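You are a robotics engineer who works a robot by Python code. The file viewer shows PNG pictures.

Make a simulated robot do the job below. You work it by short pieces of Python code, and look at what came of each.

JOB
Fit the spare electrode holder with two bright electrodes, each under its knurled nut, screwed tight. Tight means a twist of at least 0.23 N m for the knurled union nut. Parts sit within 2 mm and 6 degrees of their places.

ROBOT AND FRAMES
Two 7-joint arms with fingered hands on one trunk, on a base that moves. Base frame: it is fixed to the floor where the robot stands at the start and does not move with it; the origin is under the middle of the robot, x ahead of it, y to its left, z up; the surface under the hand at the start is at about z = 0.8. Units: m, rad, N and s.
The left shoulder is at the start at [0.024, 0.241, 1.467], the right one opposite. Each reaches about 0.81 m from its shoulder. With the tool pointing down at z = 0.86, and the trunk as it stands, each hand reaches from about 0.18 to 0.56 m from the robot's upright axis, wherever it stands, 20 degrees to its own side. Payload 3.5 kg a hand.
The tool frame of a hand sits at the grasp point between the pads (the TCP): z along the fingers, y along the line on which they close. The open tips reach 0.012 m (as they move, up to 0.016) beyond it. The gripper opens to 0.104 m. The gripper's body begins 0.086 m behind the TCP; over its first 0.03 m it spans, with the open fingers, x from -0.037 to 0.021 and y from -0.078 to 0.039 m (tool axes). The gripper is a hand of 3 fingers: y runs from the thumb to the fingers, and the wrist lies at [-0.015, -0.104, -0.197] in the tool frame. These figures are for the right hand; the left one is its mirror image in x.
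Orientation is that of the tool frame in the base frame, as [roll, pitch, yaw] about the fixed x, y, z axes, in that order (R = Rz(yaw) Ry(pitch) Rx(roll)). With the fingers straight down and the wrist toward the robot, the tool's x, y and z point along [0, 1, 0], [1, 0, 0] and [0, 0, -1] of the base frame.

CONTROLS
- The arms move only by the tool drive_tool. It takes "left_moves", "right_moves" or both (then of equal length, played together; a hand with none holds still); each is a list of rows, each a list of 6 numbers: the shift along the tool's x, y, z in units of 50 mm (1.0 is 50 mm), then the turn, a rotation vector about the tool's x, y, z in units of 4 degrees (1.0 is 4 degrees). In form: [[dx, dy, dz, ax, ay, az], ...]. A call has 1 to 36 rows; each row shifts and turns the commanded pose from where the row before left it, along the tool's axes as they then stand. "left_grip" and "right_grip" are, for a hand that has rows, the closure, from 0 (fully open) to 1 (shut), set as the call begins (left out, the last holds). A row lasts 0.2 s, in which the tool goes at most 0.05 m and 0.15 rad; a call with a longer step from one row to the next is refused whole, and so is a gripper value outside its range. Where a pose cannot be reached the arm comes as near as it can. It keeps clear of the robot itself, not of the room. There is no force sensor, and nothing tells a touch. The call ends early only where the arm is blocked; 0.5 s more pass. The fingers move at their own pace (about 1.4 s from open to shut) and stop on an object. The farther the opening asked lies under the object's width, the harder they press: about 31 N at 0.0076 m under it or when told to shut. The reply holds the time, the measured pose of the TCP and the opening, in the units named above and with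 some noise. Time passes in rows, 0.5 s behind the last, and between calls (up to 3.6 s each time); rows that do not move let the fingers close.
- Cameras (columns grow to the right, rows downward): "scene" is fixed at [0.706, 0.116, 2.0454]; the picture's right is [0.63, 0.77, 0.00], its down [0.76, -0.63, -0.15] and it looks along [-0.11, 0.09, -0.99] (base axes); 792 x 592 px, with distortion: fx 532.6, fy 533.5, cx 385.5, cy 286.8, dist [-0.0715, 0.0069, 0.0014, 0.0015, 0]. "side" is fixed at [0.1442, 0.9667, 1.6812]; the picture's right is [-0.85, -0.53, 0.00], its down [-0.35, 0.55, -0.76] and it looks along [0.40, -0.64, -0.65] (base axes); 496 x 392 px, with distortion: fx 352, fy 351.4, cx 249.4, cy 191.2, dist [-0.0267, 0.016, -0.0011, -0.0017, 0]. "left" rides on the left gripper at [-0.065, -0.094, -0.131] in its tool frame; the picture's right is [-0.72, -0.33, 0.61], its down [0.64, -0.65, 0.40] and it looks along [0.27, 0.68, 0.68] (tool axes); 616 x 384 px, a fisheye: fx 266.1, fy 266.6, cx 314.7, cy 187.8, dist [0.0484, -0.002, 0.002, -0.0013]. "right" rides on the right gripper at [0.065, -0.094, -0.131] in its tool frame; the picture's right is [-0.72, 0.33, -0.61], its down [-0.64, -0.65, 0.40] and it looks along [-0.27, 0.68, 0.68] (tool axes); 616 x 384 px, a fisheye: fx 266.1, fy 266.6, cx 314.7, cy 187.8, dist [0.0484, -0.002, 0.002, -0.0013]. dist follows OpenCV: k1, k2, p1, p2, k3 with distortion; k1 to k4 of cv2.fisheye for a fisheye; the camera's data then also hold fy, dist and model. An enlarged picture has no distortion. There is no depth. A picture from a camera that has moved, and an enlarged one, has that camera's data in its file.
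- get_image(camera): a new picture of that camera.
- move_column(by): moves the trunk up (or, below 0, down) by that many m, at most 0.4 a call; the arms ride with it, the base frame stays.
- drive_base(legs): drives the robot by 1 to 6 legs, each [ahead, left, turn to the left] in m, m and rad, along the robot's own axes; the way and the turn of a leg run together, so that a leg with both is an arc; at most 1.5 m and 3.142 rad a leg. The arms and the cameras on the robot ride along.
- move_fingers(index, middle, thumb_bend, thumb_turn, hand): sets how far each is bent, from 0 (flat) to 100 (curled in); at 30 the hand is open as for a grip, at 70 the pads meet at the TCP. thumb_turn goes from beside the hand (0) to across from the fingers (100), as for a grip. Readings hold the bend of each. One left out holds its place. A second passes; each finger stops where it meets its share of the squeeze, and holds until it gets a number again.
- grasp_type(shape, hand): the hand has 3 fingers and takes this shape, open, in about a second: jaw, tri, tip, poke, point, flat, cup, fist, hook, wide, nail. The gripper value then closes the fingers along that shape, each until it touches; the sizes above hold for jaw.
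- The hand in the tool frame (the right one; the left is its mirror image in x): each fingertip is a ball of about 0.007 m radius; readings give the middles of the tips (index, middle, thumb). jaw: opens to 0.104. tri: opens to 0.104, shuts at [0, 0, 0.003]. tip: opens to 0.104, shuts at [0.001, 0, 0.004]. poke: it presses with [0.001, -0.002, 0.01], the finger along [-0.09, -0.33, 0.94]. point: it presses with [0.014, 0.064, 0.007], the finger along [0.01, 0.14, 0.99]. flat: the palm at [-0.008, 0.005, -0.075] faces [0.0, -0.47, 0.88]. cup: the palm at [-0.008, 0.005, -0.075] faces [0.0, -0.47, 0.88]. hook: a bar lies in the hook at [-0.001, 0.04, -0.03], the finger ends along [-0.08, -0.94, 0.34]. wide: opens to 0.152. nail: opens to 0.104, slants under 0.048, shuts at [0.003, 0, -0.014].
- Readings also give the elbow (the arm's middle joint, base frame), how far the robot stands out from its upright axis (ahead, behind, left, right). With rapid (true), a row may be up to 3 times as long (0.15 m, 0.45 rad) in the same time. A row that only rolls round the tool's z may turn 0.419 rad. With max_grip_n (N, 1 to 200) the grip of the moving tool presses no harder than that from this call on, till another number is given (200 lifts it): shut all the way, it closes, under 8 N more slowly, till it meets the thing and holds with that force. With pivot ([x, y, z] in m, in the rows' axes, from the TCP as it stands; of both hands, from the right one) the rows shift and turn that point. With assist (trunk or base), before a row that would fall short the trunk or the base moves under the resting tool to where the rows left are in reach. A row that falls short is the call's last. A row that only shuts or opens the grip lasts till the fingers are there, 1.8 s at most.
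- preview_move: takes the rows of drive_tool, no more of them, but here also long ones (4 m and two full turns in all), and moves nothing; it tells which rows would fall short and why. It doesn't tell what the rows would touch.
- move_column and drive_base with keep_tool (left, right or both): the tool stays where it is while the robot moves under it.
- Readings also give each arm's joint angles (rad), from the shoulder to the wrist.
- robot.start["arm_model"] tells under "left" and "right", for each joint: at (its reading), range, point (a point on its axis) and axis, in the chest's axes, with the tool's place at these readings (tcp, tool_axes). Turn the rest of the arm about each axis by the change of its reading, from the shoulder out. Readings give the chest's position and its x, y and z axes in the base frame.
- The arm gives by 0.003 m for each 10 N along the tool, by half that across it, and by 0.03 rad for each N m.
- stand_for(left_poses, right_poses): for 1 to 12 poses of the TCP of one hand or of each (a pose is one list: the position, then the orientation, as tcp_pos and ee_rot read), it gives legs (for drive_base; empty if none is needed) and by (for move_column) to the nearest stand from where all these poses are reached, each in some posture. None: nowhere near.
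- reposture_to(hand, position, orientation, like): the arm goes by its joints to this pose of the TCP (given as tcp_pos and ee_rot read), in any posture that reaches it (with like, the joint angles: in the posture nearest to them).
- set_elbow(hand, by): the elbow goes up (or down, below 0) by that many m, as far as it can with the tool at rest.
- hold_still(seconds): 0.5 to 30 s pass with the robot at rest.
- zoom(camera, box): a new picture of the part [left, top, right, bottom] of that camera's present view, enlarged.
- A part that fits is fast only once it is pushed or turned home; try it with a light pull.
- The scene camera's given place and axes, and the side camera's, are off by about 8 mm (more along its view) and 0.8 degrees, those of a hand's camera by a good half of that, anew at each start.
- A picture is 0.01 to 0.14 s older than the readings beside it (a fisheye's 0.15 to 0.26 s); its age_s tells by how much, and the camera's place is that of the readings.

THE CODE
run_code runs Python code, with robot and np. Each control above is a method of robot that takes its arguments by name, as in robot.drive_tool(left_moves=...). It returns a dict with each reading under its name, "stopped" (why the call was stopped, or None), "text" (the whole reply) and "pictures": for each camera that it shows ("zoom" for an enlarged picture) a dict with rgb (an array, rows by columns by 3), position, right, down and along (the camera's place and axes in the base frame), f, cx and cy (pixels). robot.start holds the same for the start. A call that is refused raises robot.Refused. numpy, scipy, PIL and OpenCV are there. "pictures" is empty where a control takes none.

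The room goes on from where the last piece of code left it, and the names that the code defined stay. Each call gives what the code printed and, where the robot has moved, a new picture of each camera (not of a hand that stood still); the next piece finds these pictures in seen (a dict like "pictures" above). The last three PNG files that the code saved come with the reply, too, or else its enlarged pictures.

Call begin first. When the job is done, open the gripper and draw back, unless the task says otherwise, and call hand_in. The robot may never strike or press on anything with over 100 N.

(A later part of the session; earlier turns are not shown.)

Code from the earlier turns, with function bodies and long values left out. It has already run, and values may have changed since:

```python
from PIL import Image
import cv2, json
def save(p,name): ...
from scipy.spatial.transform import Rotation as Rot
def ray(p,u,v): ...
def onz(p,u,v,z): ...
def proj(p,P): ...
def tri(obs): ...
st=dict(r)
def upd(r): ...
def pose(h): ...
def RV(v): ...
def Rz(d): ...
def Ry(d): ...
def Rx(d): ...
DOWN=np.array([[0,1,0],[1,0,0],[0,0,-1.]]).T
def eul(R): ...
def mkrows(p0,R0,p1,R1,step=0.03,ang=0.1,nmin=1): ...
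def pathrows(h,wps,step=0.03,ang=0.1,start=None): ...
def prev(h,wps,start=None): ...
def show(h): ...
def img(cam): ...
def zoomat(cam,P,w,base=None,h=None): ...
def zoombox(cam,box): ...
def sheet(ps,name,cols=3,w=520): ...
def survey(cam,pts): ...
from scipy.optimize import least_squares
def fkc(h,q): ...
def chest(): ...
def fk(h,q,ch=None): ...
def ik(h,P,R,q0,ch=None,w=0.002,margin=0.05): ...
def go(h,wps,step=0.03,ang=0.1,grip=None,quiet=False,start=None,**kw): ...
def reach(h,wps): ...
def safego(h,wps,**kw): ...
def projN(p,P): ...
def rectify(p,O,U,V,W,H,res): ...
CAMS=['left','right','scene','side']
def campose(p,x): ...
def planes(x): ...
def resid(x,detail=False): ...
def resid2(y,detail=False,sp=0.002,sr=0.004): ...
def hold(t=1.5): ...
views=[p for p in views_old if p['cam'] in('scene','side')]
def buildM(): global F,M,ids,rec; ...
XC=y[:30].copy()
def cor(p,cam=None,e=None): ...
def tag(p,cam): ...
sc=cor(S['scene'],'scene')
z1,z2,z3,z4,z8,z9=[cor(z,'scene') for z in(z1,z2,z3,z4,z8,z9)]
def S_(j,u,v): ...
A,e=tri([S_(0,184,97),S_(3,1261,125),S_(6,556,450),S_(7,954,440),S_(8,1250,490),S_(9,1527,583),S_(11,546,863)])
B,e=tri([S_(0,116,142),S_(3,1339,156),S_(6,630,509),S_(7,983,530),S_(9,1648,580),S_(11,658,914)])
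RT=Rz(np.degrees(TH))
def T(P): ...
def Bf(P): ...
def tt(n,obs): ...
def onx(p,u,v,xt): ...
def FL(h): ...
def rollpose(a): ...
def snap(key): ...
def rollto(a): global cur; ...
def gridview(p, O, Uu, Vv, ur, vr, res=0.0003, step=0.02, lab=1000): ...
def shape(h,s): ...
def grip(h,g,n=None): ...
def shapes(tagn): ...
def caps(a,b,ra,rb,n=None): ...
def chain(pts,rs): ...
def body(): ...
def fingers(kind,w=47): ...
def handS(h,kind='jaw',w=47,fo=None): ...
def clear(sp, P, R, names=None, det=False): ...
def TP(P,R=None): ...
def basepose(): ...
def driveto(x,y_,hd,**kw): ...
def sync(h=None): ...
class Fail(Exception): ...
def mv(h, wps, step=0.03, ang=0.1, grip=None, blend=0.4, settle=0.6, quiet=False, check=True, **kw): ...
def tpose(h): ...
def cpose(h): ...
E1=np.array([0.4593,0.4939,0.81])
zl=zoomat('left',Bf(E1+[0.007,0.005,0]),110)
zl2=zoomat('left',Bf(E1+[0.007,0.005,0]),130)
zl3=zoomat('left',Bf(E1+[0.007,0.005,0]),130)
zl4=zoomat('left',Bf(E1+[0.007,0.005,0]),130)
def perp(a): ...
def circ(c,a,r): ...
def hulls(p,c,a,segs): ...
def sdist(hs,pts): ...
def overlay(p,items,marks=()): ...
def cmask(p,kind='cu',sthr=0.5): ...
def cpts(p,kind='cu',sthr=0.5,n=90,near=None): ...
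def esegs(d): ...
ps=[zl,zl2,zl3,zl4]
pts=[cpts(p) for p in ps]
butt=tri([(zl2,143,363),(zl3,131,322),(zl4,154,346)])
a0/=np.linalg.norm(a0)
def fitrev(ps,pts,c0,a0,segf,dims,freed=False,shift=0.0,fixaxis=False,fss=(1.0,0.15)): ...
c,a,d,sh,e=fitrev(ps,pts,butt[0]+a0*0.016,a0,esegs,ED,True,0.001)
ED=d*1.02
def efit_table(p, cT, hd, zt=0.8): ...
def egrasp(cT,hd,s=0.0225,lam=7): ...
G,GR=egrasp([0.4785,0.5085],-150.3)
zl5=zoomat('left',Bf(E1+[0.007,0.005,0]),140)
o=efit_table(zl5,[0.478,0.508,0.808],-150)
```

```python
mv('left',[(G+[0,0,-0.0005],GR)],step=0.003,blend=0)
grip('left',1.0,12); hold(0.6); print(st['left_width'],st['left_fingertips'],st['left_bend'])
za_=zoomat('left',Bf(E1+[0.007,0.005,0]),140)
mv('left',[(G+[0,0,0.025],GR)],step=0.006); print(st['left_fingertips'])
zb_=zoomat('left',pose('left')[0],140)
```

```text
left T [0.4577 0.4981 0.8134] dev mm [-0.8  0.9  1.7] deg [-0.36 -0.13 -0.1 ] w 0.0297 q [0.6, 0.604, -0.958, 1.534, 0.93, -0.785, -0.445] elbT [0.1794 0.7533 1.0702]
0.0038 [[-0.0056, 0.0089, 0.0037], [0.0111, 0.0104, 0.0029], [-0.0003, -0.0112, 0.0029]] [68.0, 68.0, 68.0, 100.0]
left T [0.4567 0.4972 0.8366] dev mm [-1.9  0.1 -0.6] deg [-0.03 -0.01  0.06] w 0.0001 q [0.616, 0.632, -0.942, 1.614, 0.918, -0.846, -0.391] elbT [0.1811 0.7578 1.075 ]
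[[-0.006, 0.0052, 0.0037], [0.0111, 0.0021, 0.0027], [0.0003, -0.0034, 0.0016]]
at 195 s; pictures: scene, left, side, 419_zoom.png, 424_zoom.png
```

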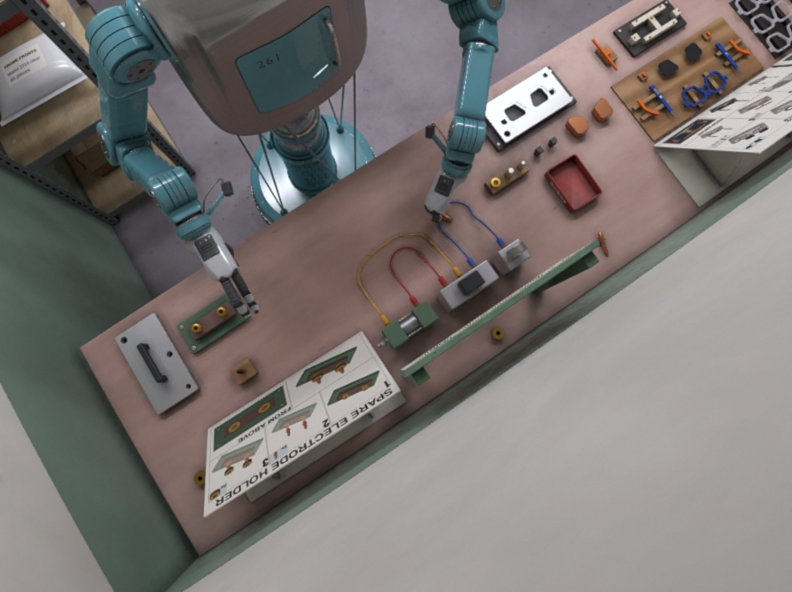

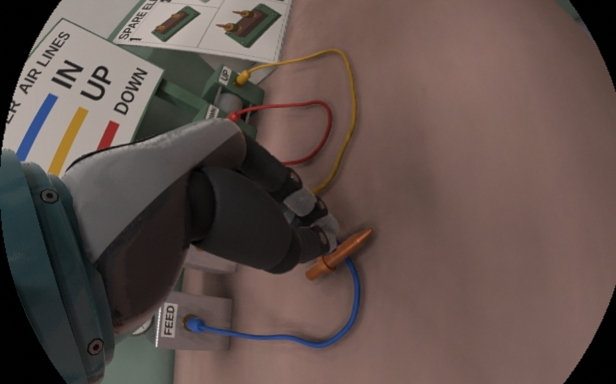

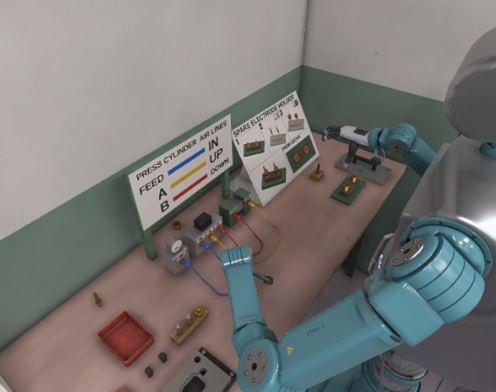

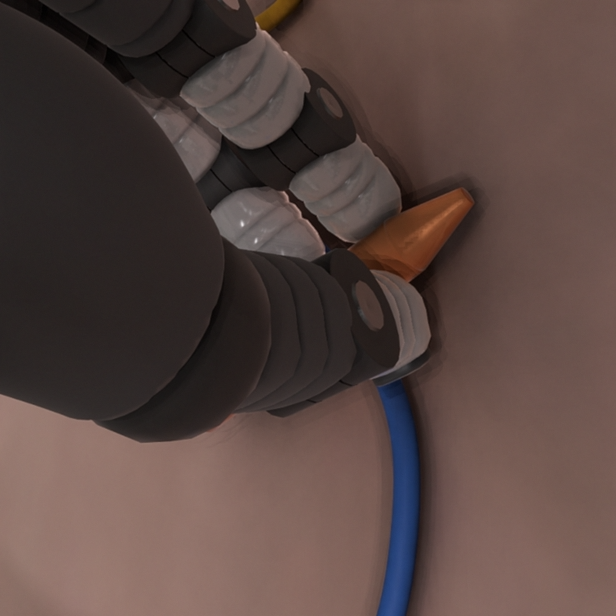

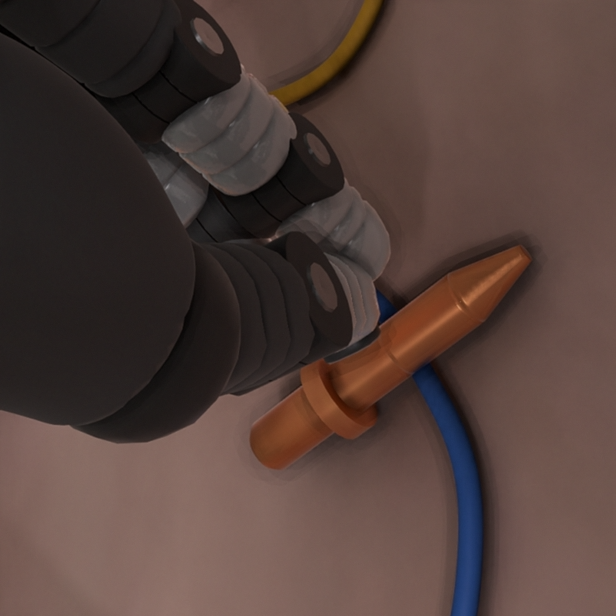

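```python
G0=G.copy()
GR=Rz(-60.4)@Rx(3)@DOWN
mv('left',[(G0+[0,0,0.045],GR)],step=0.01,grip=0.6)
shape('left','nail'); grip('left',0.78,5); hold(0.6); print(st['left_width'],st['left_fingertips'],st['left_bend'])
mv('left',[(G0+[0,0,0.012],GR)],step=0.01); print(st['left_width'],st['left_fingertips'])
zl5=zoomat('left',Bf(E1+[0.007,0.005,0]),140); o=efit_table(zl5,[0.478,0.508,0.808],-150); print(o[:4]); Image.fromarray(o[4]).save('a.png')
```

```text
left T [0.4583 0.499  0.8565] dev mm [-0.2  1.9 -0.7] deg [-0.17 -0.01  0.09] w 0.0401 q [0.658, 0.648, -0.923, 1.616, 1.035, -0.908, -0.414] elbT [0.1876 0.7593 1.0832]
0.0236 [[-0.0034, 0.019, -0.0135], [0.0092, -0.0042, -0.0462], [-0.0014, -0.0193, -0.015]] [72.0, 93.0, 50.0, 100.0]
left T [0.4589 0.4969 0.8238] dev mm [ 0.4 -0.3 -0.4] deg [-0.27 -0.06 -0.03] w 0.0236 q [0.632, 0.604, -0.941, 1.515, 1.035, -0.84, -0.48] elbT [0.1872 0.7476 1.0729]
0.0236 [[-0.0034, 0.019, -0.0135], [0.0092, -0.0042, -0.0462], [-0.0014, -0.0193, -0.015]]
(array([0.4781, 0.5098, 0.8077]), array([-0.8713, -0.4803, -0.1008]), np.float64(-151.1332749931798), 0.09751561382371456)
at 203 s; pictures: scene, left, side, a.png
```

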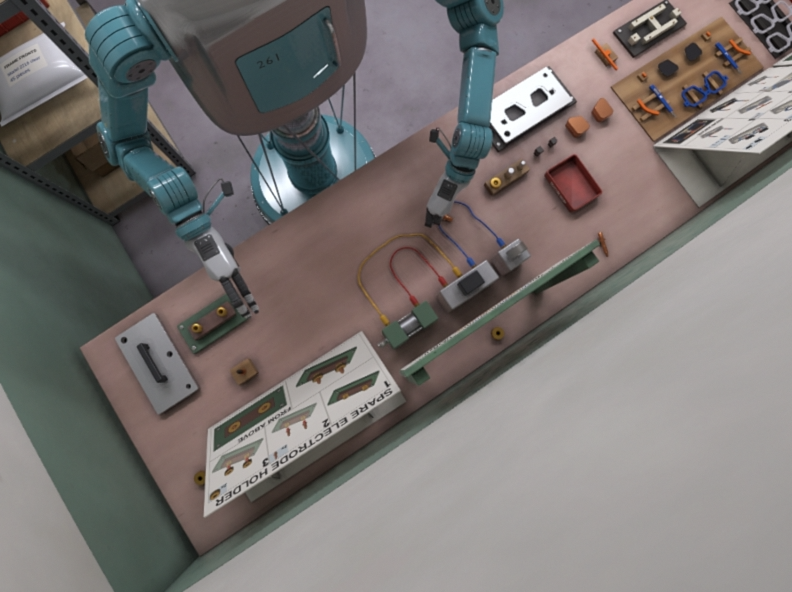

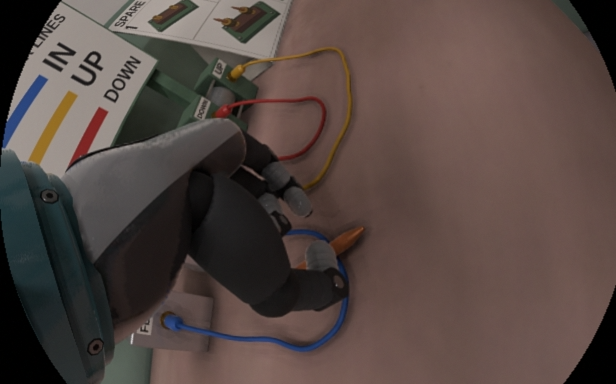

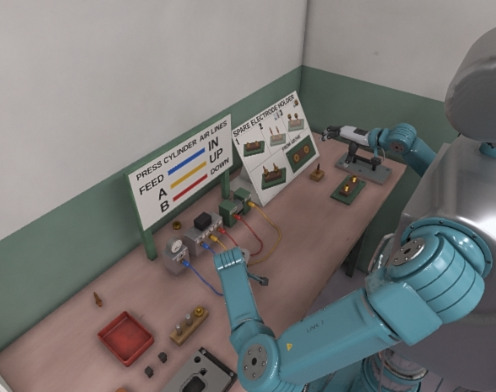

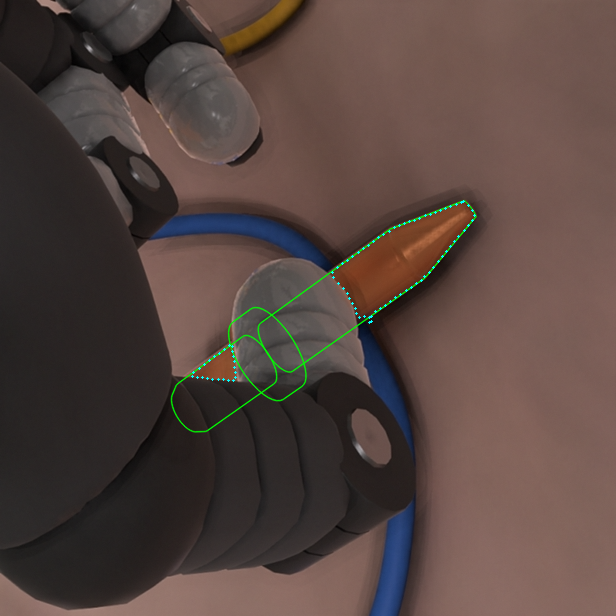

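```python
PN=np.array([-0.0025,0,-0.014])
cT=np.array([0.4782,0.5091,0]); hd=-151.0
GR=Rz(hd+90)@Rx(3)@DOWN
pin=cT+Rz(hd)@np.array([0.024,0,0])
def at(pinP,R,off=PN): return (np.array(pinP)-R@off,R)
mv('left',[at(pin+[0,0,0.818],GR)],step=0.008)
for z_ in(0.813,0.811,0.8095,0.808,0.8065):
    mv('left',[at(pin+[0,0,z_],GR)],step=0.003,blend=0); print(z_,st['left_fingertips'],st['left_bend'])
za_=zoomat('left',Bf(E1+[0.007,0.005,0]),140)
```

```text
left T [0.461  0.499  0.8039] dev mm [ 1.   0.  -0.3] deg [0.19 0.32 0.09] w 0.0236 q [0.628, 0.576, -0.953, 1.435, 1.063, -0.808, -0.548] elbT [0.186  0.7402 1.0707]
left T [0.4608 0.4988 0.8001] dev mm [ 0.8 -0.2  0.9] deg [ 0.07  0.06 -0.15] w 0.0236 q [0.623, 0.569, -0.955, 1.415, 1.073, -0.792, -0.572] elbT [0.1885 0.7407 1.0681]
0.813 [[-0.0034, 0.019, -0.0135], [0.0092, -0.0042, -0.0462], [-0.0014, -0.0193, -0.015]] [72.0, 93.0, 50.0, 100.0]
left T [0.4588 0.498  0.7976] dev mm [-1.2 -1.1  0.4] deg [ 0.06  0.19 -0.32] w 0.0236 q [0.621, 0.571, -0.955, 1.417, 1.073, -0.791, -0.574] elbT [0.1878 0.7389 1.0682]
0.811 [[-0.0034, 0.019, -0.0135], [0.0092, -0.0042, -0.0462], [-0.0014, -0.0193, -0.015]] [72.0, 93.0, 50.0, 100.0]
left T [0.4614 0.4976 0.7966] dev mm [ 1.3 -1.5  0.9] deg [ 0.06  0.19 -0.32] w 0.0236 q [0.62, 0.567, -0.956, 1.412, 1.072, -0.787, -0.576] elbT [0.1868 0.742  1.0674]
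0.8095 [[-0.0034, 0.019, -0.0135], [0.0092, -0.0042, -0.0462], [-0.0014, -0.0193, -0.015]] [72.0, 93.0, 50.0, 100.0]
left T [0.4614 0.4986 0.7953] dev mm [ 1.3 -0.5  1.1] deg [ 0.06  0.19 -0.32] w 0.0236 q [0.621, 0.564, -0.956, 1.401, 1.077, -0.785, -0.585] elbT [0.1887 0.74   1.0675]
0.808 [[-0.0034, 0.019, -0.0135], [0.0092, -0.0042, -0.0462], [-0.0014, -0.0193, -0.015]] [72.0, 93.0, 50.0, 100.0]
left T [0.4612 0.4983 0.7936] dev mm [ 1.2 -0.8  0.9] deg [-0.06  0.18 -0.16] w 0.0237 q [0.621, 0.56, -0.956, 1.395, 1.079, -0.78, -0.59] elbT [0.1886 0.7367 1.0667]
0.8065 [[-0.0034, 0.019, -0.0135], [0.0092, -0.0042, -0.0462], [-0.0014, -0.0193, -0.015]] [72.0, 93.0, 50.0, 100.0]
at 210 s; pictures: scene, left, side, 457_zoom.png
```

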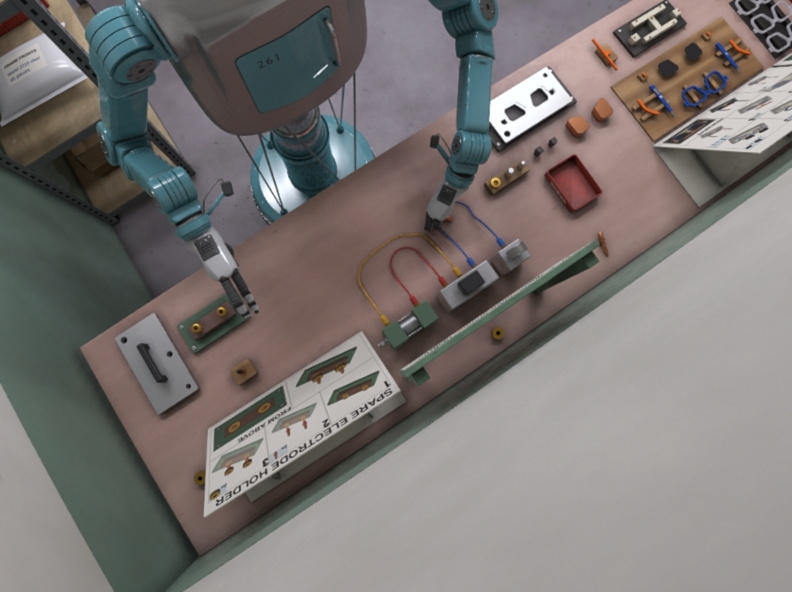

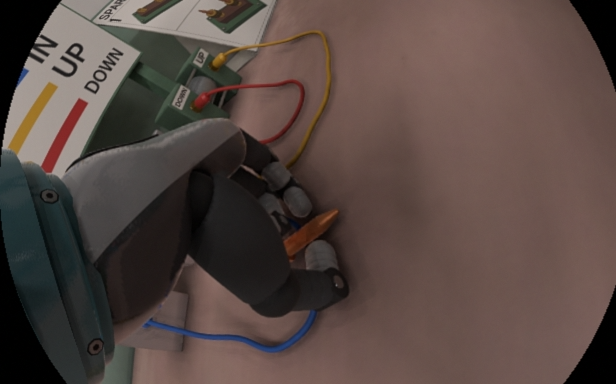

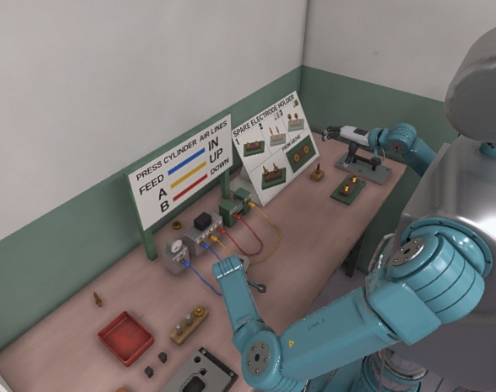

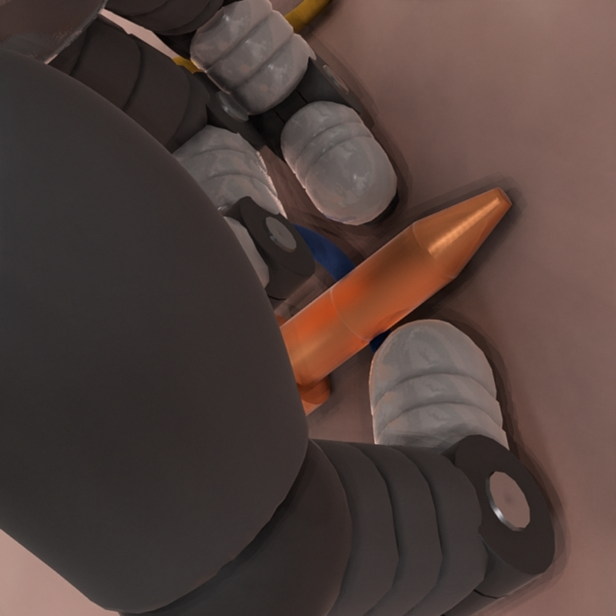

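```python
for z_ in(0.8053,):
    mv('left',[at(pin+[0,0,z_],GR)],step=0.003,blend=0); print(z_,st['left_fingertips'],st['left_bend'])
grip('left',1.0,5); hold(1.0); print(st['left_width'],st['left_fingertips'],st['left_bend'],tpose('left')[0])
za_=zoomat('left',Bf(E1+[0.007,0.005,0]),140)
mv('left',[at(pin+[0,0,0.825],GR)],step=0.005); print(st['left_fingertips'])
zb_=zoomat('left',pose('left')[0],140)
```

```text
left T [0.4612 0.4987 0.7935] dev mm [ 1.1 -0.3  2. ] deg [-0.08 -0.15 -0.17] w 0.0231 q [0.62, 0.562, -0.956, 1.398, 1.077, -0.78, -0.588] elbT [0.1886 0.7367 1.0667]
0.8053 [[-0.0018, 0.0189, -0.0143], [0.0092, -0.0042, -0.0462], [-0.0014, -0.0193, -0.015]] [72.0, 93.0, 50.0, 100.0]
0.0061 [[-0.0034, 0.0088, -0.0141], [0.0077, -0.0021, -0.0566], [-0.0033, -0.0119, -0.0162]] [75.0, 100.0, 50.0, 100.0] [0.4603 0.4982 0.7931]
left T [0.4592 0.4992 0.8113] dev mm [-0.8  0.2  0.1] deg [ 0.01  0.16 -0.21] w 0.0063 q [0.628, 0.588, -0.948, 1.463, 1.065, -0.819, -0.541] elbT [0.1873 0.7474 1.0703]
[[-0.0034, 0.0088, -0.0141], [0.0077, -0.0021, -0.0566], [-0.0033, -0.0119, -0.0162]]
at 216 s; pictures: scene, left, side, 465_zoom.png, 470_zoom.png
```

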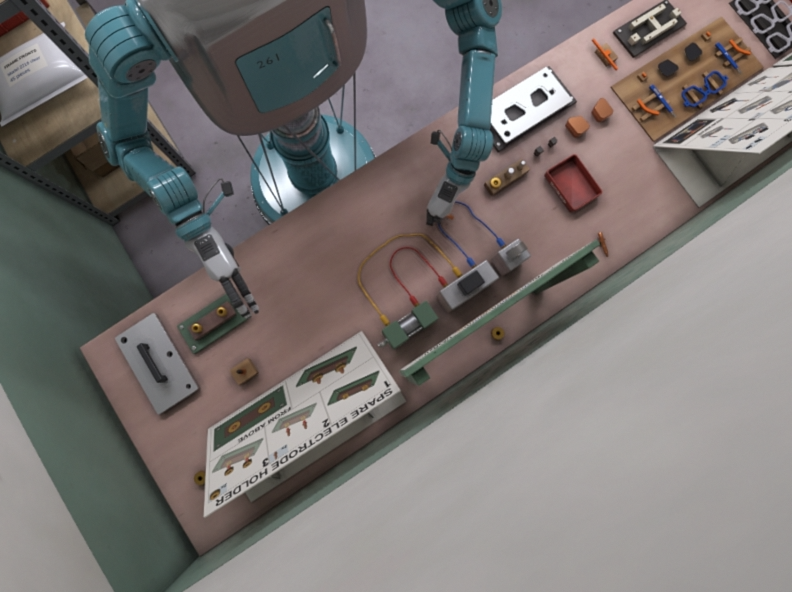

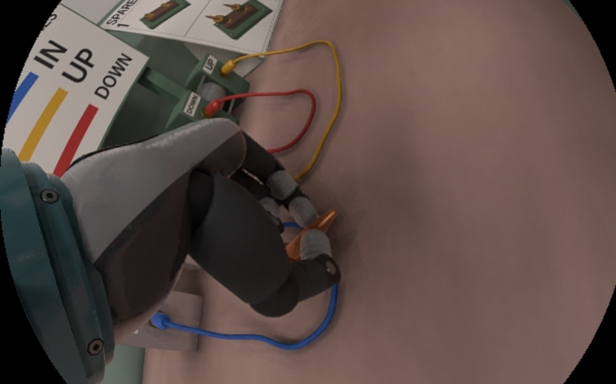

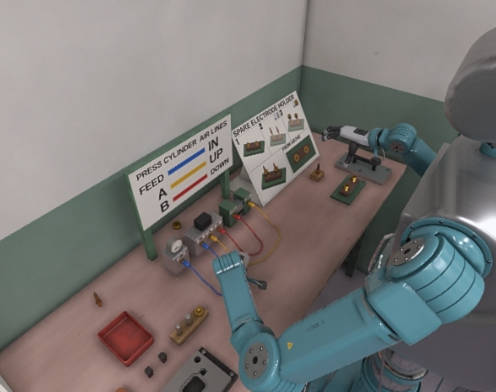

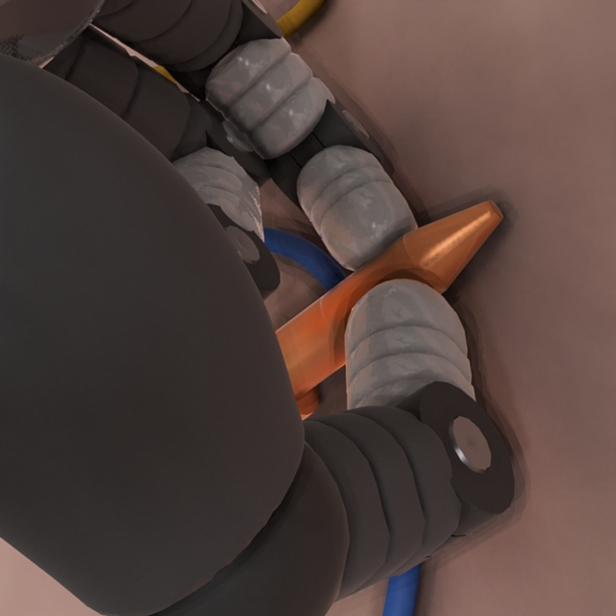

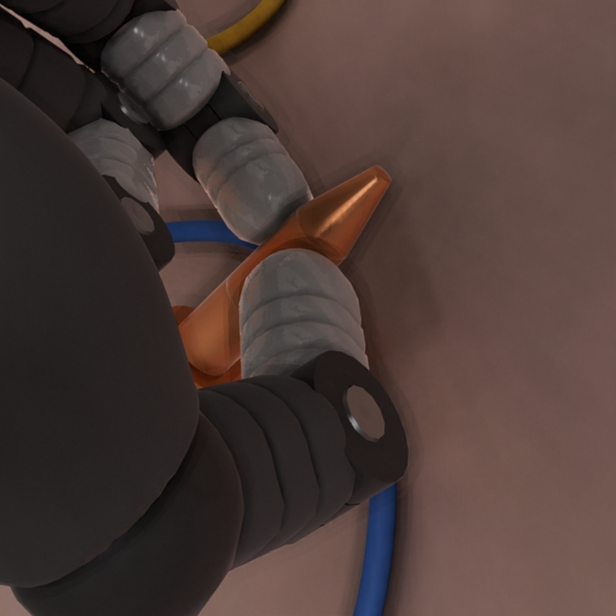

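```python
mv('left',[at(pin+[0,0,0.845],GR)],step=0.004); print(st['left_fingertips'])
za_=zoomat('left',pose('left')[0],140)
mv('left',[at(pin+[0,0,0.865],GR)],step=0.004); print(st['left_fingertips']); hold(1.5)
zb_=zoomat('left',pose('left')[0],140)
zc_=zoomat('right',pose('left')[0],60)
```

```text
left T [0.4595 0.4992 0.8315] dev mm [-0.5  0.2  0.3] deg [ 0.01  0.16 -0.21] w 0.0043 q [0.642, 0.614, -0.935, 1.527, 1.058, -0.862, -0.497] elbT [0.1895 0.7518 1.0755]
[[-0.0042, 0.0087, -0.0132], [0.0077, -0.0021, -0.0566], [-0.0033, -0.0119, -0.0162]]
left T [0.4616 0.4988 0.851 ] dev mm [ 1.5 -0.2 -0.2] deg [-0.01  0.08 -0.21] w 0.0036 q [0.663, 0.632, -0.925, 1.581, 1.052, -0.908, -0.454] elbT [0.1924 0.7556 1.0842]
[[-0.0042, 0.0087, -0.0132], [0.0077, -0.0021, -0.0566], [-0.0028, -0.0121, -0.0146]]
at 221 s; pictures: scene, left, side, 476_zoom.png, 482_zoom.png
```

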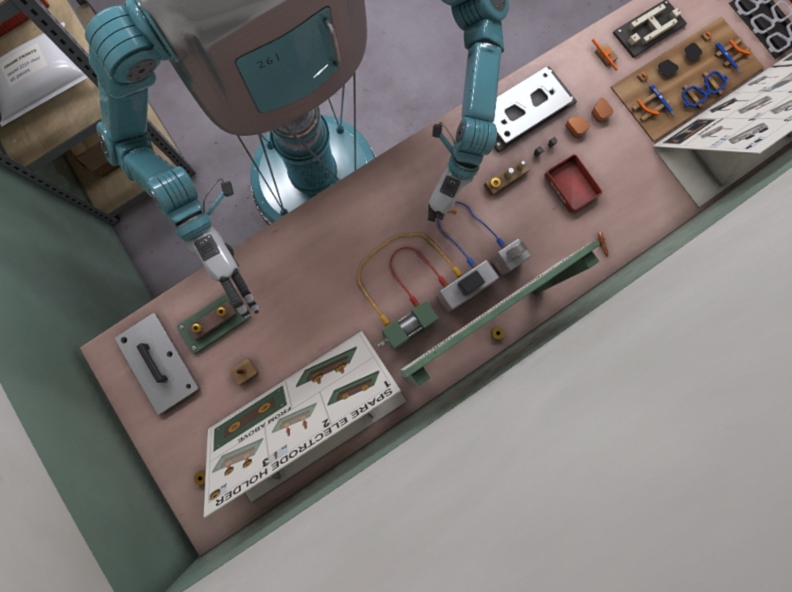

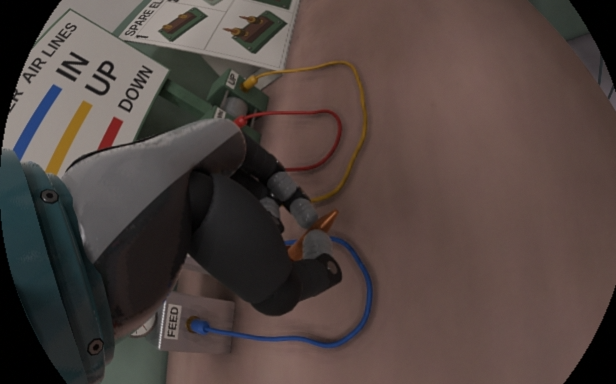

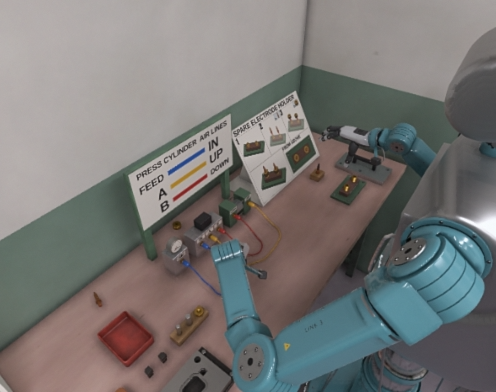

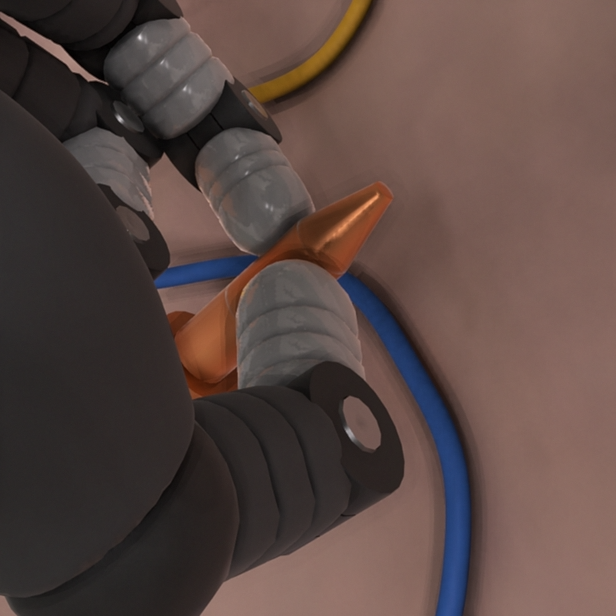

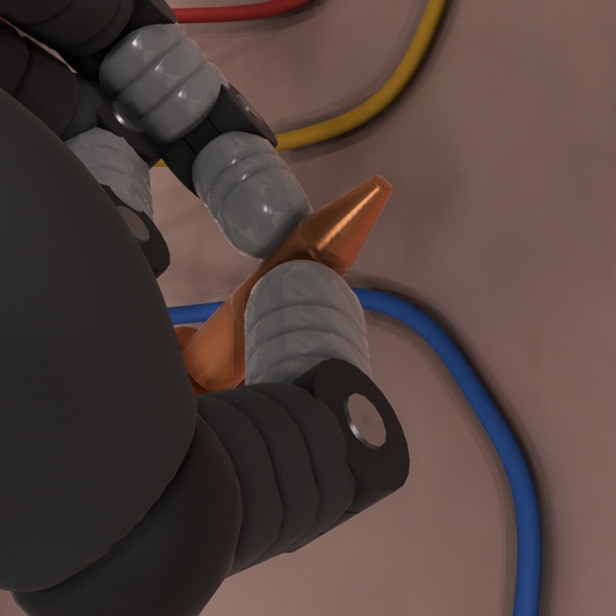

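```python
MOUNT={}
for h in('left','right'):
    ms=[];rs=[]
    for p in views:
        if p['cam']==h:
            P,R=p['tcp']; ms.append((p['position']-P)@R); rs.append(R.T@np.array([p['right'],p['down'],p['along']]).T)
    Cm=Rot.from_matrix(np.array(rs)).mean().as_matrix(); o=np.mean(ms,0); j=CAMS.index(h)*6
    MOUNT[h]=(o+Cm@XC[j:j+3],Cm@RV(XC[j+3:j+6])); print(h,o,MOUNT[h][0])
def intool(p):
    q=dict(p); o,C=MOUNT[p['cam']]; q['position']=o; q['right'],q['down'],q['along']=C.T; return q
def nothand(p,P,r=5):
    # keep contour points whose outside is not hand (grey/black)
    a=cv2.GaussianBlur(p['rgb'],(0,0),1.0).astype(np.float32); s_=(a[...,0]-a[...,2])/(a[...,0]+8)
    m=cv2.dilate(cv2.morphologyEx((np.abs(s_)<0.17).astype(np.uint8),cv2.MORPH_OPEN,np.ones((5,5))),np.ones((2*r+1,2*r+1)))
    return P[m[P[:,1].astype(int),P[:,0].astype(int)]==0]
q=intool(zb_); P=cpts(q,n=200); P=nothand(q,P)
a0=np.array([-0.97,0,-0.25]); a0/=np.linalg.norm(a0); c0=np.array([-0.003,-0.001,-0.011])-a0*0.024
c,a,_,_,e=fitrev([q],[P],c0,a0,esegs,ED); print(c,a,e,len(P))
Image.fromarray(overlay(q,[(c,a,esegs(ED))],P)).save('a.png')
```

```text
left [-0.0649 -0.0945 -0.1303] [-0.063  -0.0935 -0.128 ]
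right [ 0.0649 -0.0935 -0.1317] [ 0.0659 -0.095  -0.1348]
[0.0262 0.0029 0.0023] [-0.9298  0.2996  0.2139] 0.13788489930194905 105
at 221 s; pictures: a.png
```

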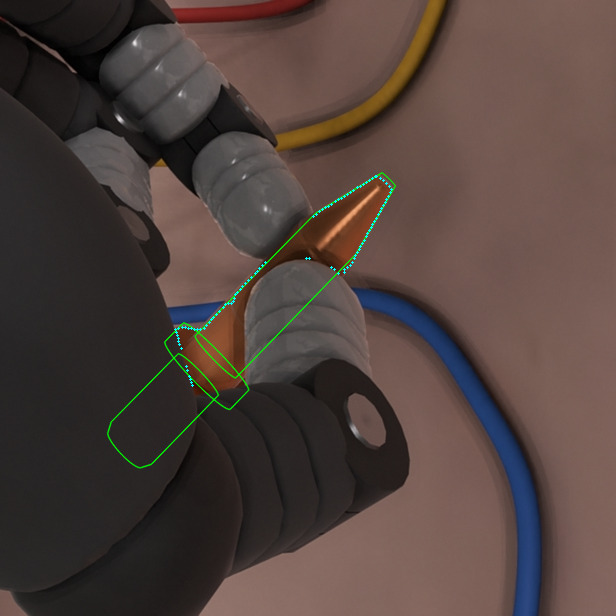

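```python
def pinmv(pinP,R,n=None,**kw):
    p0,R0=cpose('left'); q0=p0+R0@PN; rv=Rot.from_matrix(R0.T@R).as_rotvec()
    n=n or int(max(1,np.ceil(np.linalg.norm(rv)/0.3)))
    mv('left',[at(q0+(np.array(pinP)-q0)*s_,R0@RV(rv*s_)) for s_ in np.linspace(0,1,n+1)[1:]],**kw)
pinmv([0.42,0.33,0.89],Rz(-5)@Rx(-70)@DOWN,step=0.015,ang=0.06); print(st['left_fingertips'])
zb_=zoomat('left',pose('left')[0],140)
shape('right','fist')
mv('right',[([0.40,0.12,0.97],Rz(-25)@Rx(60)@DOWN)])
zc_=zoomat('right',Bf([0.42,0.33,0.88]),110)
```

```text
left T [0.4192 0.3177 0.8834] dev mm [ 0.3 -0.   0.5] deg [ 0.53 -0.32 -0.08] w 0.0034 q [0.223, 0.279, -0.656, 1.492, 1.445, -0.4, 0.141] elbT [0.1001 0.6595 0.9983]
[[-0.0042, 0.007, -0.0129], [0.0077, -0.0021, -0.0566], [-0.0028, -0.0121, -0.0146]]
right T [0.4    0.1191 0.9726] dev mm [-0.  -0.9  2.6] deg [-0.11 -0.06 -0.24] w 0.096 q [-0.278, 0.218, 0.288, 2.168, 0.956, -0.876, 0.555] elbT [-0.0402  0.044   1.0022]
at 233 s; pictures: scene, right, left, side, 489_zoom.png, 495_zoom.png
```

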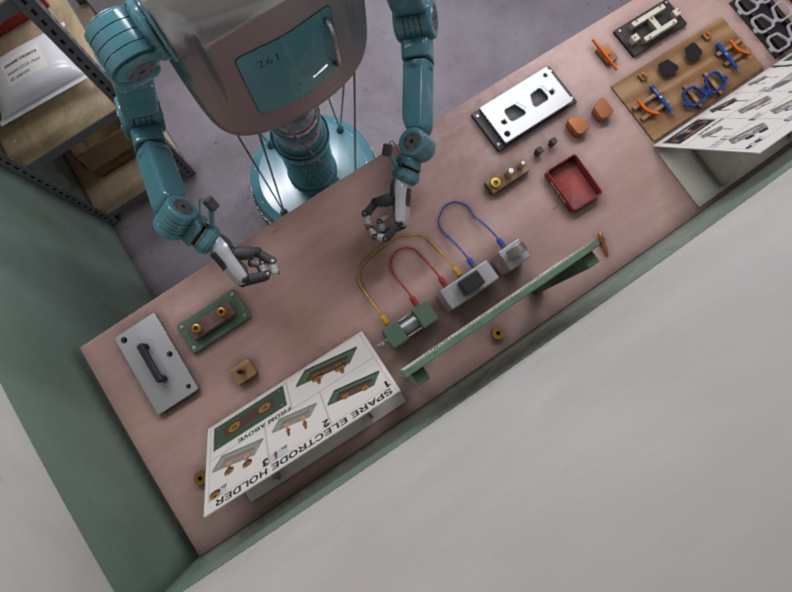

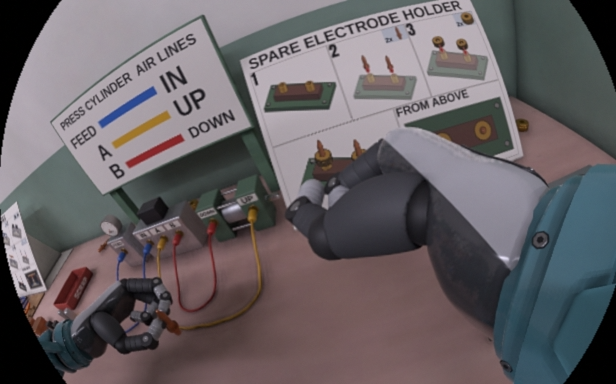

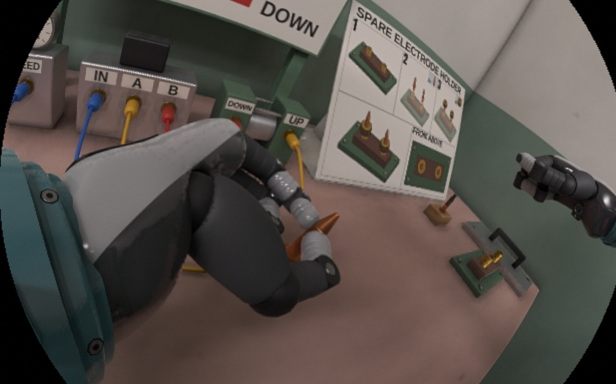

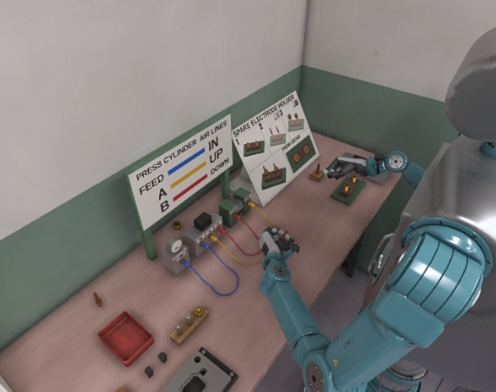

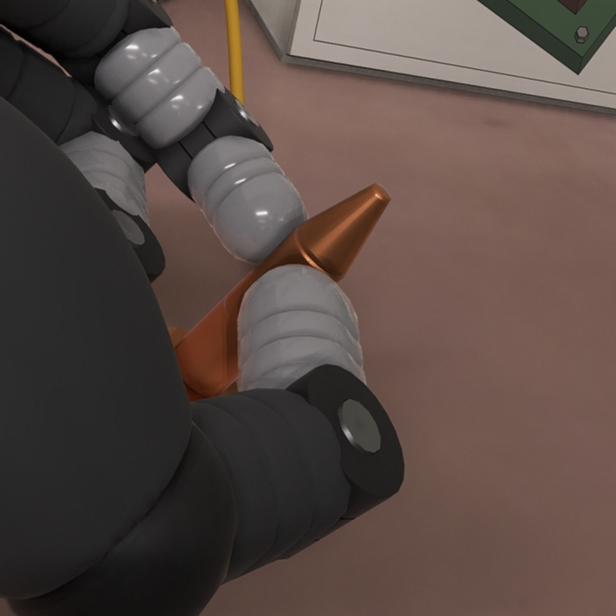

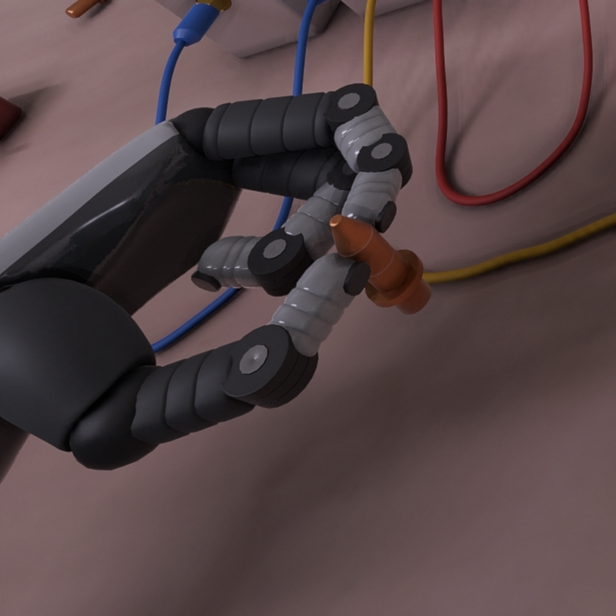

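```python
def efit(ps,c0,a0,shift=0.001,gate=None,name='a.png',fixaxis=False):
    pts=[]
    for p in ps:
        P=cpts(p,n=260,near=(c0,a0,esegs(ED),gate) if gate else None); P=nothand(p,P,3); pts.append(P[::max(1,len(P)//70)])
    c,a,_,sh,e=fitrev(ps,pts,c0,a0,esegs,ED,shift=shift,fixaxis=fixaxis)
    if name: sheet([overlay(p,[(c+s_,a,esegs(ED))],P) for p,P,s_ in zip(ps,pts,sh)],name,cols=min(3,len(ps)),w=616)
    return c,a,sh,e
zb_=zoomat('left',pose('left')[0],140); zc_=zoomat('right',Bf([0.42,0.33,0.88]),60); zs_=zoomat('scene',Bf([0.42,0.33,0.88]),60)
P,R=pose('left')
a0=np.array([-0.94,0,-0.33]); a0/=np.linalg.norm(a0); c0=np.array([-0.003,-0.001,-0.011])-a0*0.024
c,a,sh,e=efit([zb_,zc_],P+R@c0,R@a0,gate=40); print((c-P)@R,a@R,T(a),sh*1000,e)
sheet([zs_],'b.png',cols=1,w=600)
```

```text
[ 0.0245 -0.0028 -0.0085] [-0.9989 -0.0155 -0.0438] [-0.0474 -0.3067  0.9506] [[ 0.3984 -0.7316  0.2732]
 [-0.3985  0.7317 -0.2733]] 0.24574451217159887
at 233 s; pictures: a.png, b.png
```

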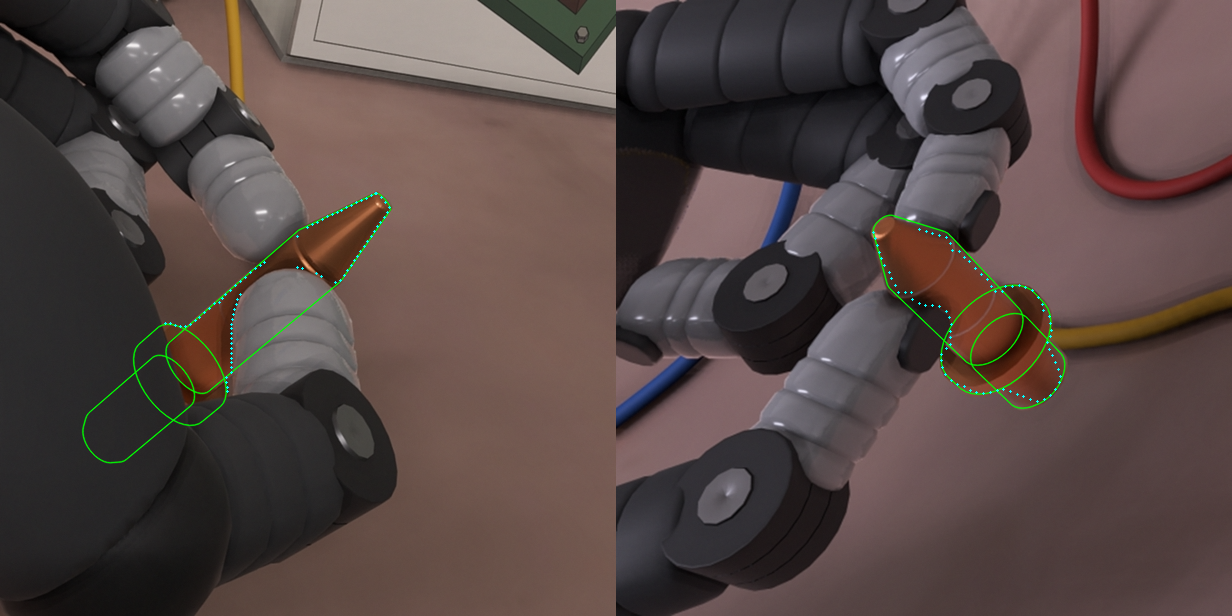

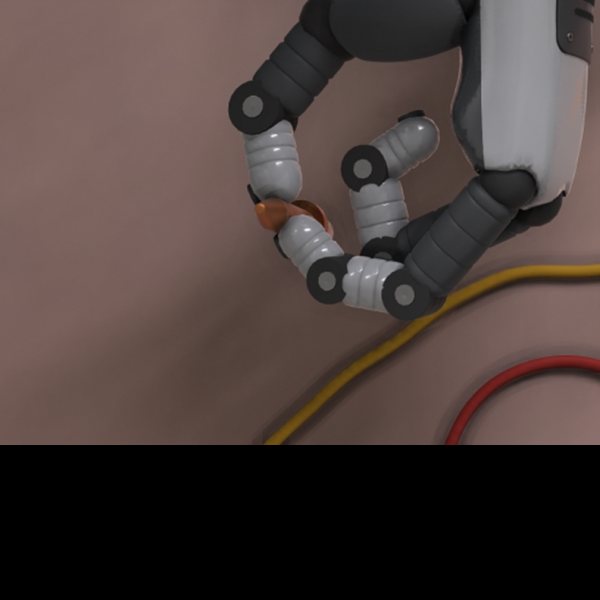

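```python
EC=(c-P)@R; EA=a@R
def chestrel():
    X,Y,H=st['robot x, y, heading']; c,C=chest(); Q=Rz(np.degrees(H)); return Q.T@(c-[X,Y,0]),Q.T@C
CR={-0.18:chestrel()}; print(CR)
def chestT(x,y_,hd,rel=None):
    c,C=rel or chestrel(); Q=Rz(hd); return Q@c+[x,y_,0],Q@C
def ikT(h,P,R,ch,q0=None,**k):
    q,e=ik(h,np.array(P),R,np.array(q0 if q0 is not None else st[h+'_joint angles']),ch,**k); _,_,pts,_=fk(h,q,ch); return q,e,pts
SA=T(A);SB=T(B); SA[2]=SB[2]=0.85
for x,y_,hd in[(-0.1,0.12,0),(-0.05,0.15,0),(-0.1,0.2,-10),(-0.05,0.2,-15),(-0.12,0.1,10),(-0.05,0.1,0)]:
    ch=chestT(x,y_,hd)
    for yaw in(0,15,30):
        R=Rz(yaw)@Rx(-87.5)@DOWN; q,e,pts=ikT('left',SB-R@EC,R,ch,q0=[0.6,0.1,-1.2,1,1.2,0.3,1.0])
        print((x,y_,hd),yaw,round(e,4),np.round(q,2),'elb',np.round(pts[3],2),'wr',np.round(pts[5],2))
```

```text
{-0.18: (array([0.0265, 0.0014, 1.2873]), array([[ 0.9975, -0.0002,  0.0714],
       [ 0.0002,  1.    ,  0.    ],
       [-0.0714,  0.    ,  0.9974]]))}
(-0.1, 0.12, 0) 0 0.024 [ 0.76 -0.35 -1.57  0.35  0.95  0.53  1.5 ] elb [0.12 0.23 1.07] wr [0.27 0.07 0.9 ]
(-0.1, 0.12, 0) 15 0.0227 [ 0.69 -0.35 -1.56  0.47  1.5   0.61  0.94] elb [0.11 0.23 1.06] wr [0.23 0.05 0.89]
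(-0.1, 0.12, 0) 30 0.0349 [ 0.65 -0.35 -1.57  0.6   1.87  0.79  0.57] elb [0.1  0.23 1.06] wr [0.2  0.02 0.9 ]
(-0.05, 0.15, 0) 0 0.0196 [ 0.68 -0.35 -1.57  0.48  1.09  0.52  1.25] elb [0.15 0.26 1.06] wr [0.27 0.08 0.89]
(-0.05, 0.15, 0) 15 0.024 [ 0.61 -0.35 -1.57  0.6   1.6   0.65  0.74] elb [0.14 0.26 1.05] wr [0.23 0.05 0.89]
(-0.05, 0.15, 0) 30 0.041 [ 0.56 -0.35 -1.57  0.71  1.87  0.85  0.45] elb [0.13 0.26 1.05] wr [0.2  0.03 0.9 ]
(-0.1, 0.2, -10) 0 0.0379 [ 0.79 -0.35 -1.56  0.36  1.31  0.5   1.21] elb [0.14 0.27 1.08] wr [0.26 0.09 0.91]
(-0.1, 0.2, -10) 15 0.0418 [ 0.75 -0.35 -1.56  0.48  1.8   0.64  0.73] elb [0.13 0.27 1.07] wr [0.23 0.06 0.91]
(-0.1, 0.2, -10) 30 0.0577 [ 0.72 -0.35 -1.57  0.59  2.07  0.83  0.48] elb [0.13 0.27 1.07] wr [0.2  0.05 0.92]
(-0.05, 0.2, -15) 0 0.0088 [ 0.7  -0.35 -1.53  0.32  1.27  0.65  1.2 ] elb [0.18 0.25 1.07] wr [0.28 0.07 0.88]
(-0.05, 0.2, -15) 15 0.0165 [ 0.66 -0.35 -1.55  0.48  1.76  0.81  0.74] elb [0.17 0.26 1.06] wr [0.24 0.05 0.89]
(-0.05, 0.2, -15) 30 0.0362 [ 0.64 -0.35 -1.57  0.6   2.03  1.    0.49] elb [0.17 0.26 1.06] wr [0.21 0.03 0.9 ]
(-0.12, 0.1, 10) 0 0.052 [ 0.77 -0.35 -1.57  0.49  0.86  0.38  1.51] elb [0.08 0.25 1.08] wr [0.24 0.09 0.92]
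(-0.12, 0.1, 10) 15 0.0486 [ 0.71 -0.35 -1.57  0.58  1.49  0.45  0.88] elb [0.07 0.25 1.07] wr [0.22 0.06 0.92]
(-0.12, 0.1, 10) 30 0.0575 [ 0.66 -0.35 -1.57  0.68  1.86  0.63  0.51] elb [0.06 0.24 1.06] wr [0.19 0.04 0.92]
(-0.05, 0.1, 0) 0 0.0002 [ 0.66 -0.26 -1.55  0.5   0.95  0.61  1.39] elb [0.16 0.24 1.05] wr [0.28 0.07 0.87]
(-0.05, 0.1, 0) 15 0.0001 [ 0.5  -0.31 -1.27  0.58  1.1   0.64  0.94] elb [0.12 0.22 1.03] wr [0.24 0.03 0.87]
(-0.05, 0.1, 0) 30 0.0101 [ 0.53 -0.35 -1.56  0.61  1.74  0.92  0.61] elb [0.12 0.21 1.04] wr [ 0.2  -0.    0.88]
at 233 s; pictures: none, as the robot has not moved
```

```python
print('shelf foot',T(onz(sc,192,175,0)),T(onz(sc,112,222,0)))
pinmv([0.42,0.33,0.95],Rz(10)@Rx(-85)@DOWN,step=0.015,ang=0.06)
r=upd(robot.move_column(by=-0.09,keep_tool='both')); hold(1); sync(); print(r['text'])
CR[-0.27]=chestrel(); print(CR[-0.27])
for x,y_,hd in[(-0.07,0.13,-15),(-0.05,0.15,-25),(-0.08,0.12,-25),(-0.05,0.15,-35),(-0.08,0.1,-35)]:
    ch=chestT(x,y_,hd)
    for yaw in(0,15,30):
        R=Rz(yaw)@Rx(-87.5)@DOWN; q,e,pts=ikT('left',SB-R@EC,R,ch,q0=[0.6,0.1,-1.2,1,1.2,0.3,1.0])
        print((x,y_,hd),yaw,round(e,4),np.round(q,2),'elb',np.round(pts[3],2),'wr',np.round(pts[5],2))
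```

```text
shelf foot [-0.3833 -0.037   0.    ] [-0.3982 -0.41    0.    ]
left T [0.4231 0.3181 0.9453] dev mm [ 0.7  1.7 -1. ] deg [ 0.08 -0.31  0.25] w 0.0045 q [0.04, 0.192, -0.562, 1.662, 1.553, -0.175, 0.098] elbT [0.0494 0.642  0.9851]
time_s: 237.9
left_tcp_pos: [0.4481, 0.2816, 0.9455]
left_ee_rot: [3.079, 1.483, 1.604]
left_width: 0.0045
left_shape: nail
left_bend: [75.0, 100.0, 50.0, 100.0]
left_fingertips: [[-0.0031, 0.0083, -0.0145], [0.0077, -0.0021, -0.0566], [-0.002, -0.0117, -0.0152]]
left_joint angles: [-0.066, -0.031, -0.34, 2.035, 0.833, -0.559, 0.634]
left_elbow: [0.0696, 0.5751, 0.8958]
right_tcp_pos: [0.4081, 0.085, 0.9725]
right_ee_rot: [3.134, -1.046, 1.053]
right_width: 0.096
right_shape: fist
right_bend: [100.0, 100.0, 85.0, 85.0]
right_fingertips: [[0.0049, -0.0049, -0.058], [-0.0098, -0.0072, -0.0571], [0.02, 0.0195, -0.0188]]
right_joint angles: [-0.19, 0.276, 0.394, 2.45, 0.916, -1.112, 0.827]
right_elbow: [-0.0083, 0.0277, 0.9169]
trunk travel left (down, up): [-0.291, 0.463]
robot x, y, heading: [0.0178, 0.3562, -0.086]
stands out: [0.481, 0.24, 0.296, 0.406]
chest position: [0.0647, 0.353, 1.2005]
chest axes: [[0.9876, -0.0849, -0.132], [0.0857, 0.9963, 0.0001], [0.1315, -0.0114, 0.9912]]
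(array([0.0469, 0.0008, 1.2004]), array([[ 0.9913, -0.0002,  0.132 ],
       [ 0.0001,  1.    ,  0.    ],
       [-0.1319,  0.    ,  0.9913]]))
(-0.07, 0.13, -15) 0 0.0001 [ 0.59  0.15 -1.18  1.36  1.81  0.4   0.25] elb [0.2  0.33 0.93] wr [0.28 0.07 0.87]
(-0.07, 0.13, -15) 15 0.0001 [ 0.41 -0.02 -1.02  1.35  1.77  0.59  0.03] elb [0.14 0.29 0.91] wr [0.24 0.03 0.87]
(-0.07, 0.13, -15) 30 0.0001 [ 0.24 -0.26 -0.81  1.23  1.44  0.71  0.04] elb [0.08 0.24 0.92] wr [ 0.2  -0.01  0.87]
(-0.05, 0.15, -25) 0 0.0001 [ 0.52  0.27 -1.15  1.51  1.91  0.57  0.14] elb [0.25 0.34 0.93] wr [0.28 0.07 0.87]
(-0.05, 0.15, -25) 15 0.0001 [ 0.31  0.05 -0.94  1.48  1.77  0.7  -0.02] elb [0.17 0.3  0.9 ] wr [0.24 0.03 0.87]
(-0.05, 0.15, -25) 30 0.0001 [ 0.17 -0.22 -0.75  1.34  1.44  0.8   0.  ] elb [0.11 0.25 0.91] wr [ 0.2  -0.01  0.87]
(-0.08, 0.12, -25) 0 0.0001 [ 0.54  0.37 -1.14  1.54  1.9   0.54  0.23] elb [0.23 0.33 0.94] wr [0.28 0.07 0.87]
(-0.08, 0.12, -25) 15 0.0001 [ 0.37  0.19 -0.98  1.53  1.87  0.72  0.01] elb [0.18 0.3  0.91] wr [0.24 0.03 0.87]
(-0.08, 0.12, -25) 30 0.0001 [ 0.19 -0.11 -0.74  1.43  1.56  0.78 -0.03] elb [0.1  0.25 0.9 ] wr [ 0.2  -0.01  0.87]
(-0.05, 0.15, -35) 0 0.0001 [ 0.42  0.43 -1.07  1.67  1.93  0.69  0.13] elb [0.28 0.34 0.93] wr [0.28 0.07 0.87]
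(-0.05, 0.15, -35) 15 0.0001 [ 0.24  0.18 -0.87  1.63  1.8   0.81 -0.03] elb [0.2  0.31 0.9 ] wr [0.24 0.03 0.87]
(-0.05, 0.15, -35) 30 0.0001 [ 0.1  -0.13 -0.66  1.5   1.48  0.87 -0.04] elb [0.12 0.26 0.9 ] wr [ 0.2  -0.01  0.87]
(-0.08, 0.1, -35) 0 0.0001 [ 0.39  0.59 -1.04  1.74  1.9   0.66  0.25] elb [0.26 0.33 0.95] wr [0.28 0.07 0.87]
(-0.08, 0.1, -35) 15 0.0001 [ 0.25  0.39 -0.9   1.74  1.88  0.84  0.04] elb [0.21 0.31 0.91] wr [0.24 0.03 0.87]
(-0.08, 0.1, -35) 30 0.0001 [ 0.08  0.07 -0.67  1.65  1.64  0.88 -0.06] elb [0.12 0.26 0.89] wr [ 0.2  -0.01  0.87]
at 239 s; pictures: scene, left, side
```

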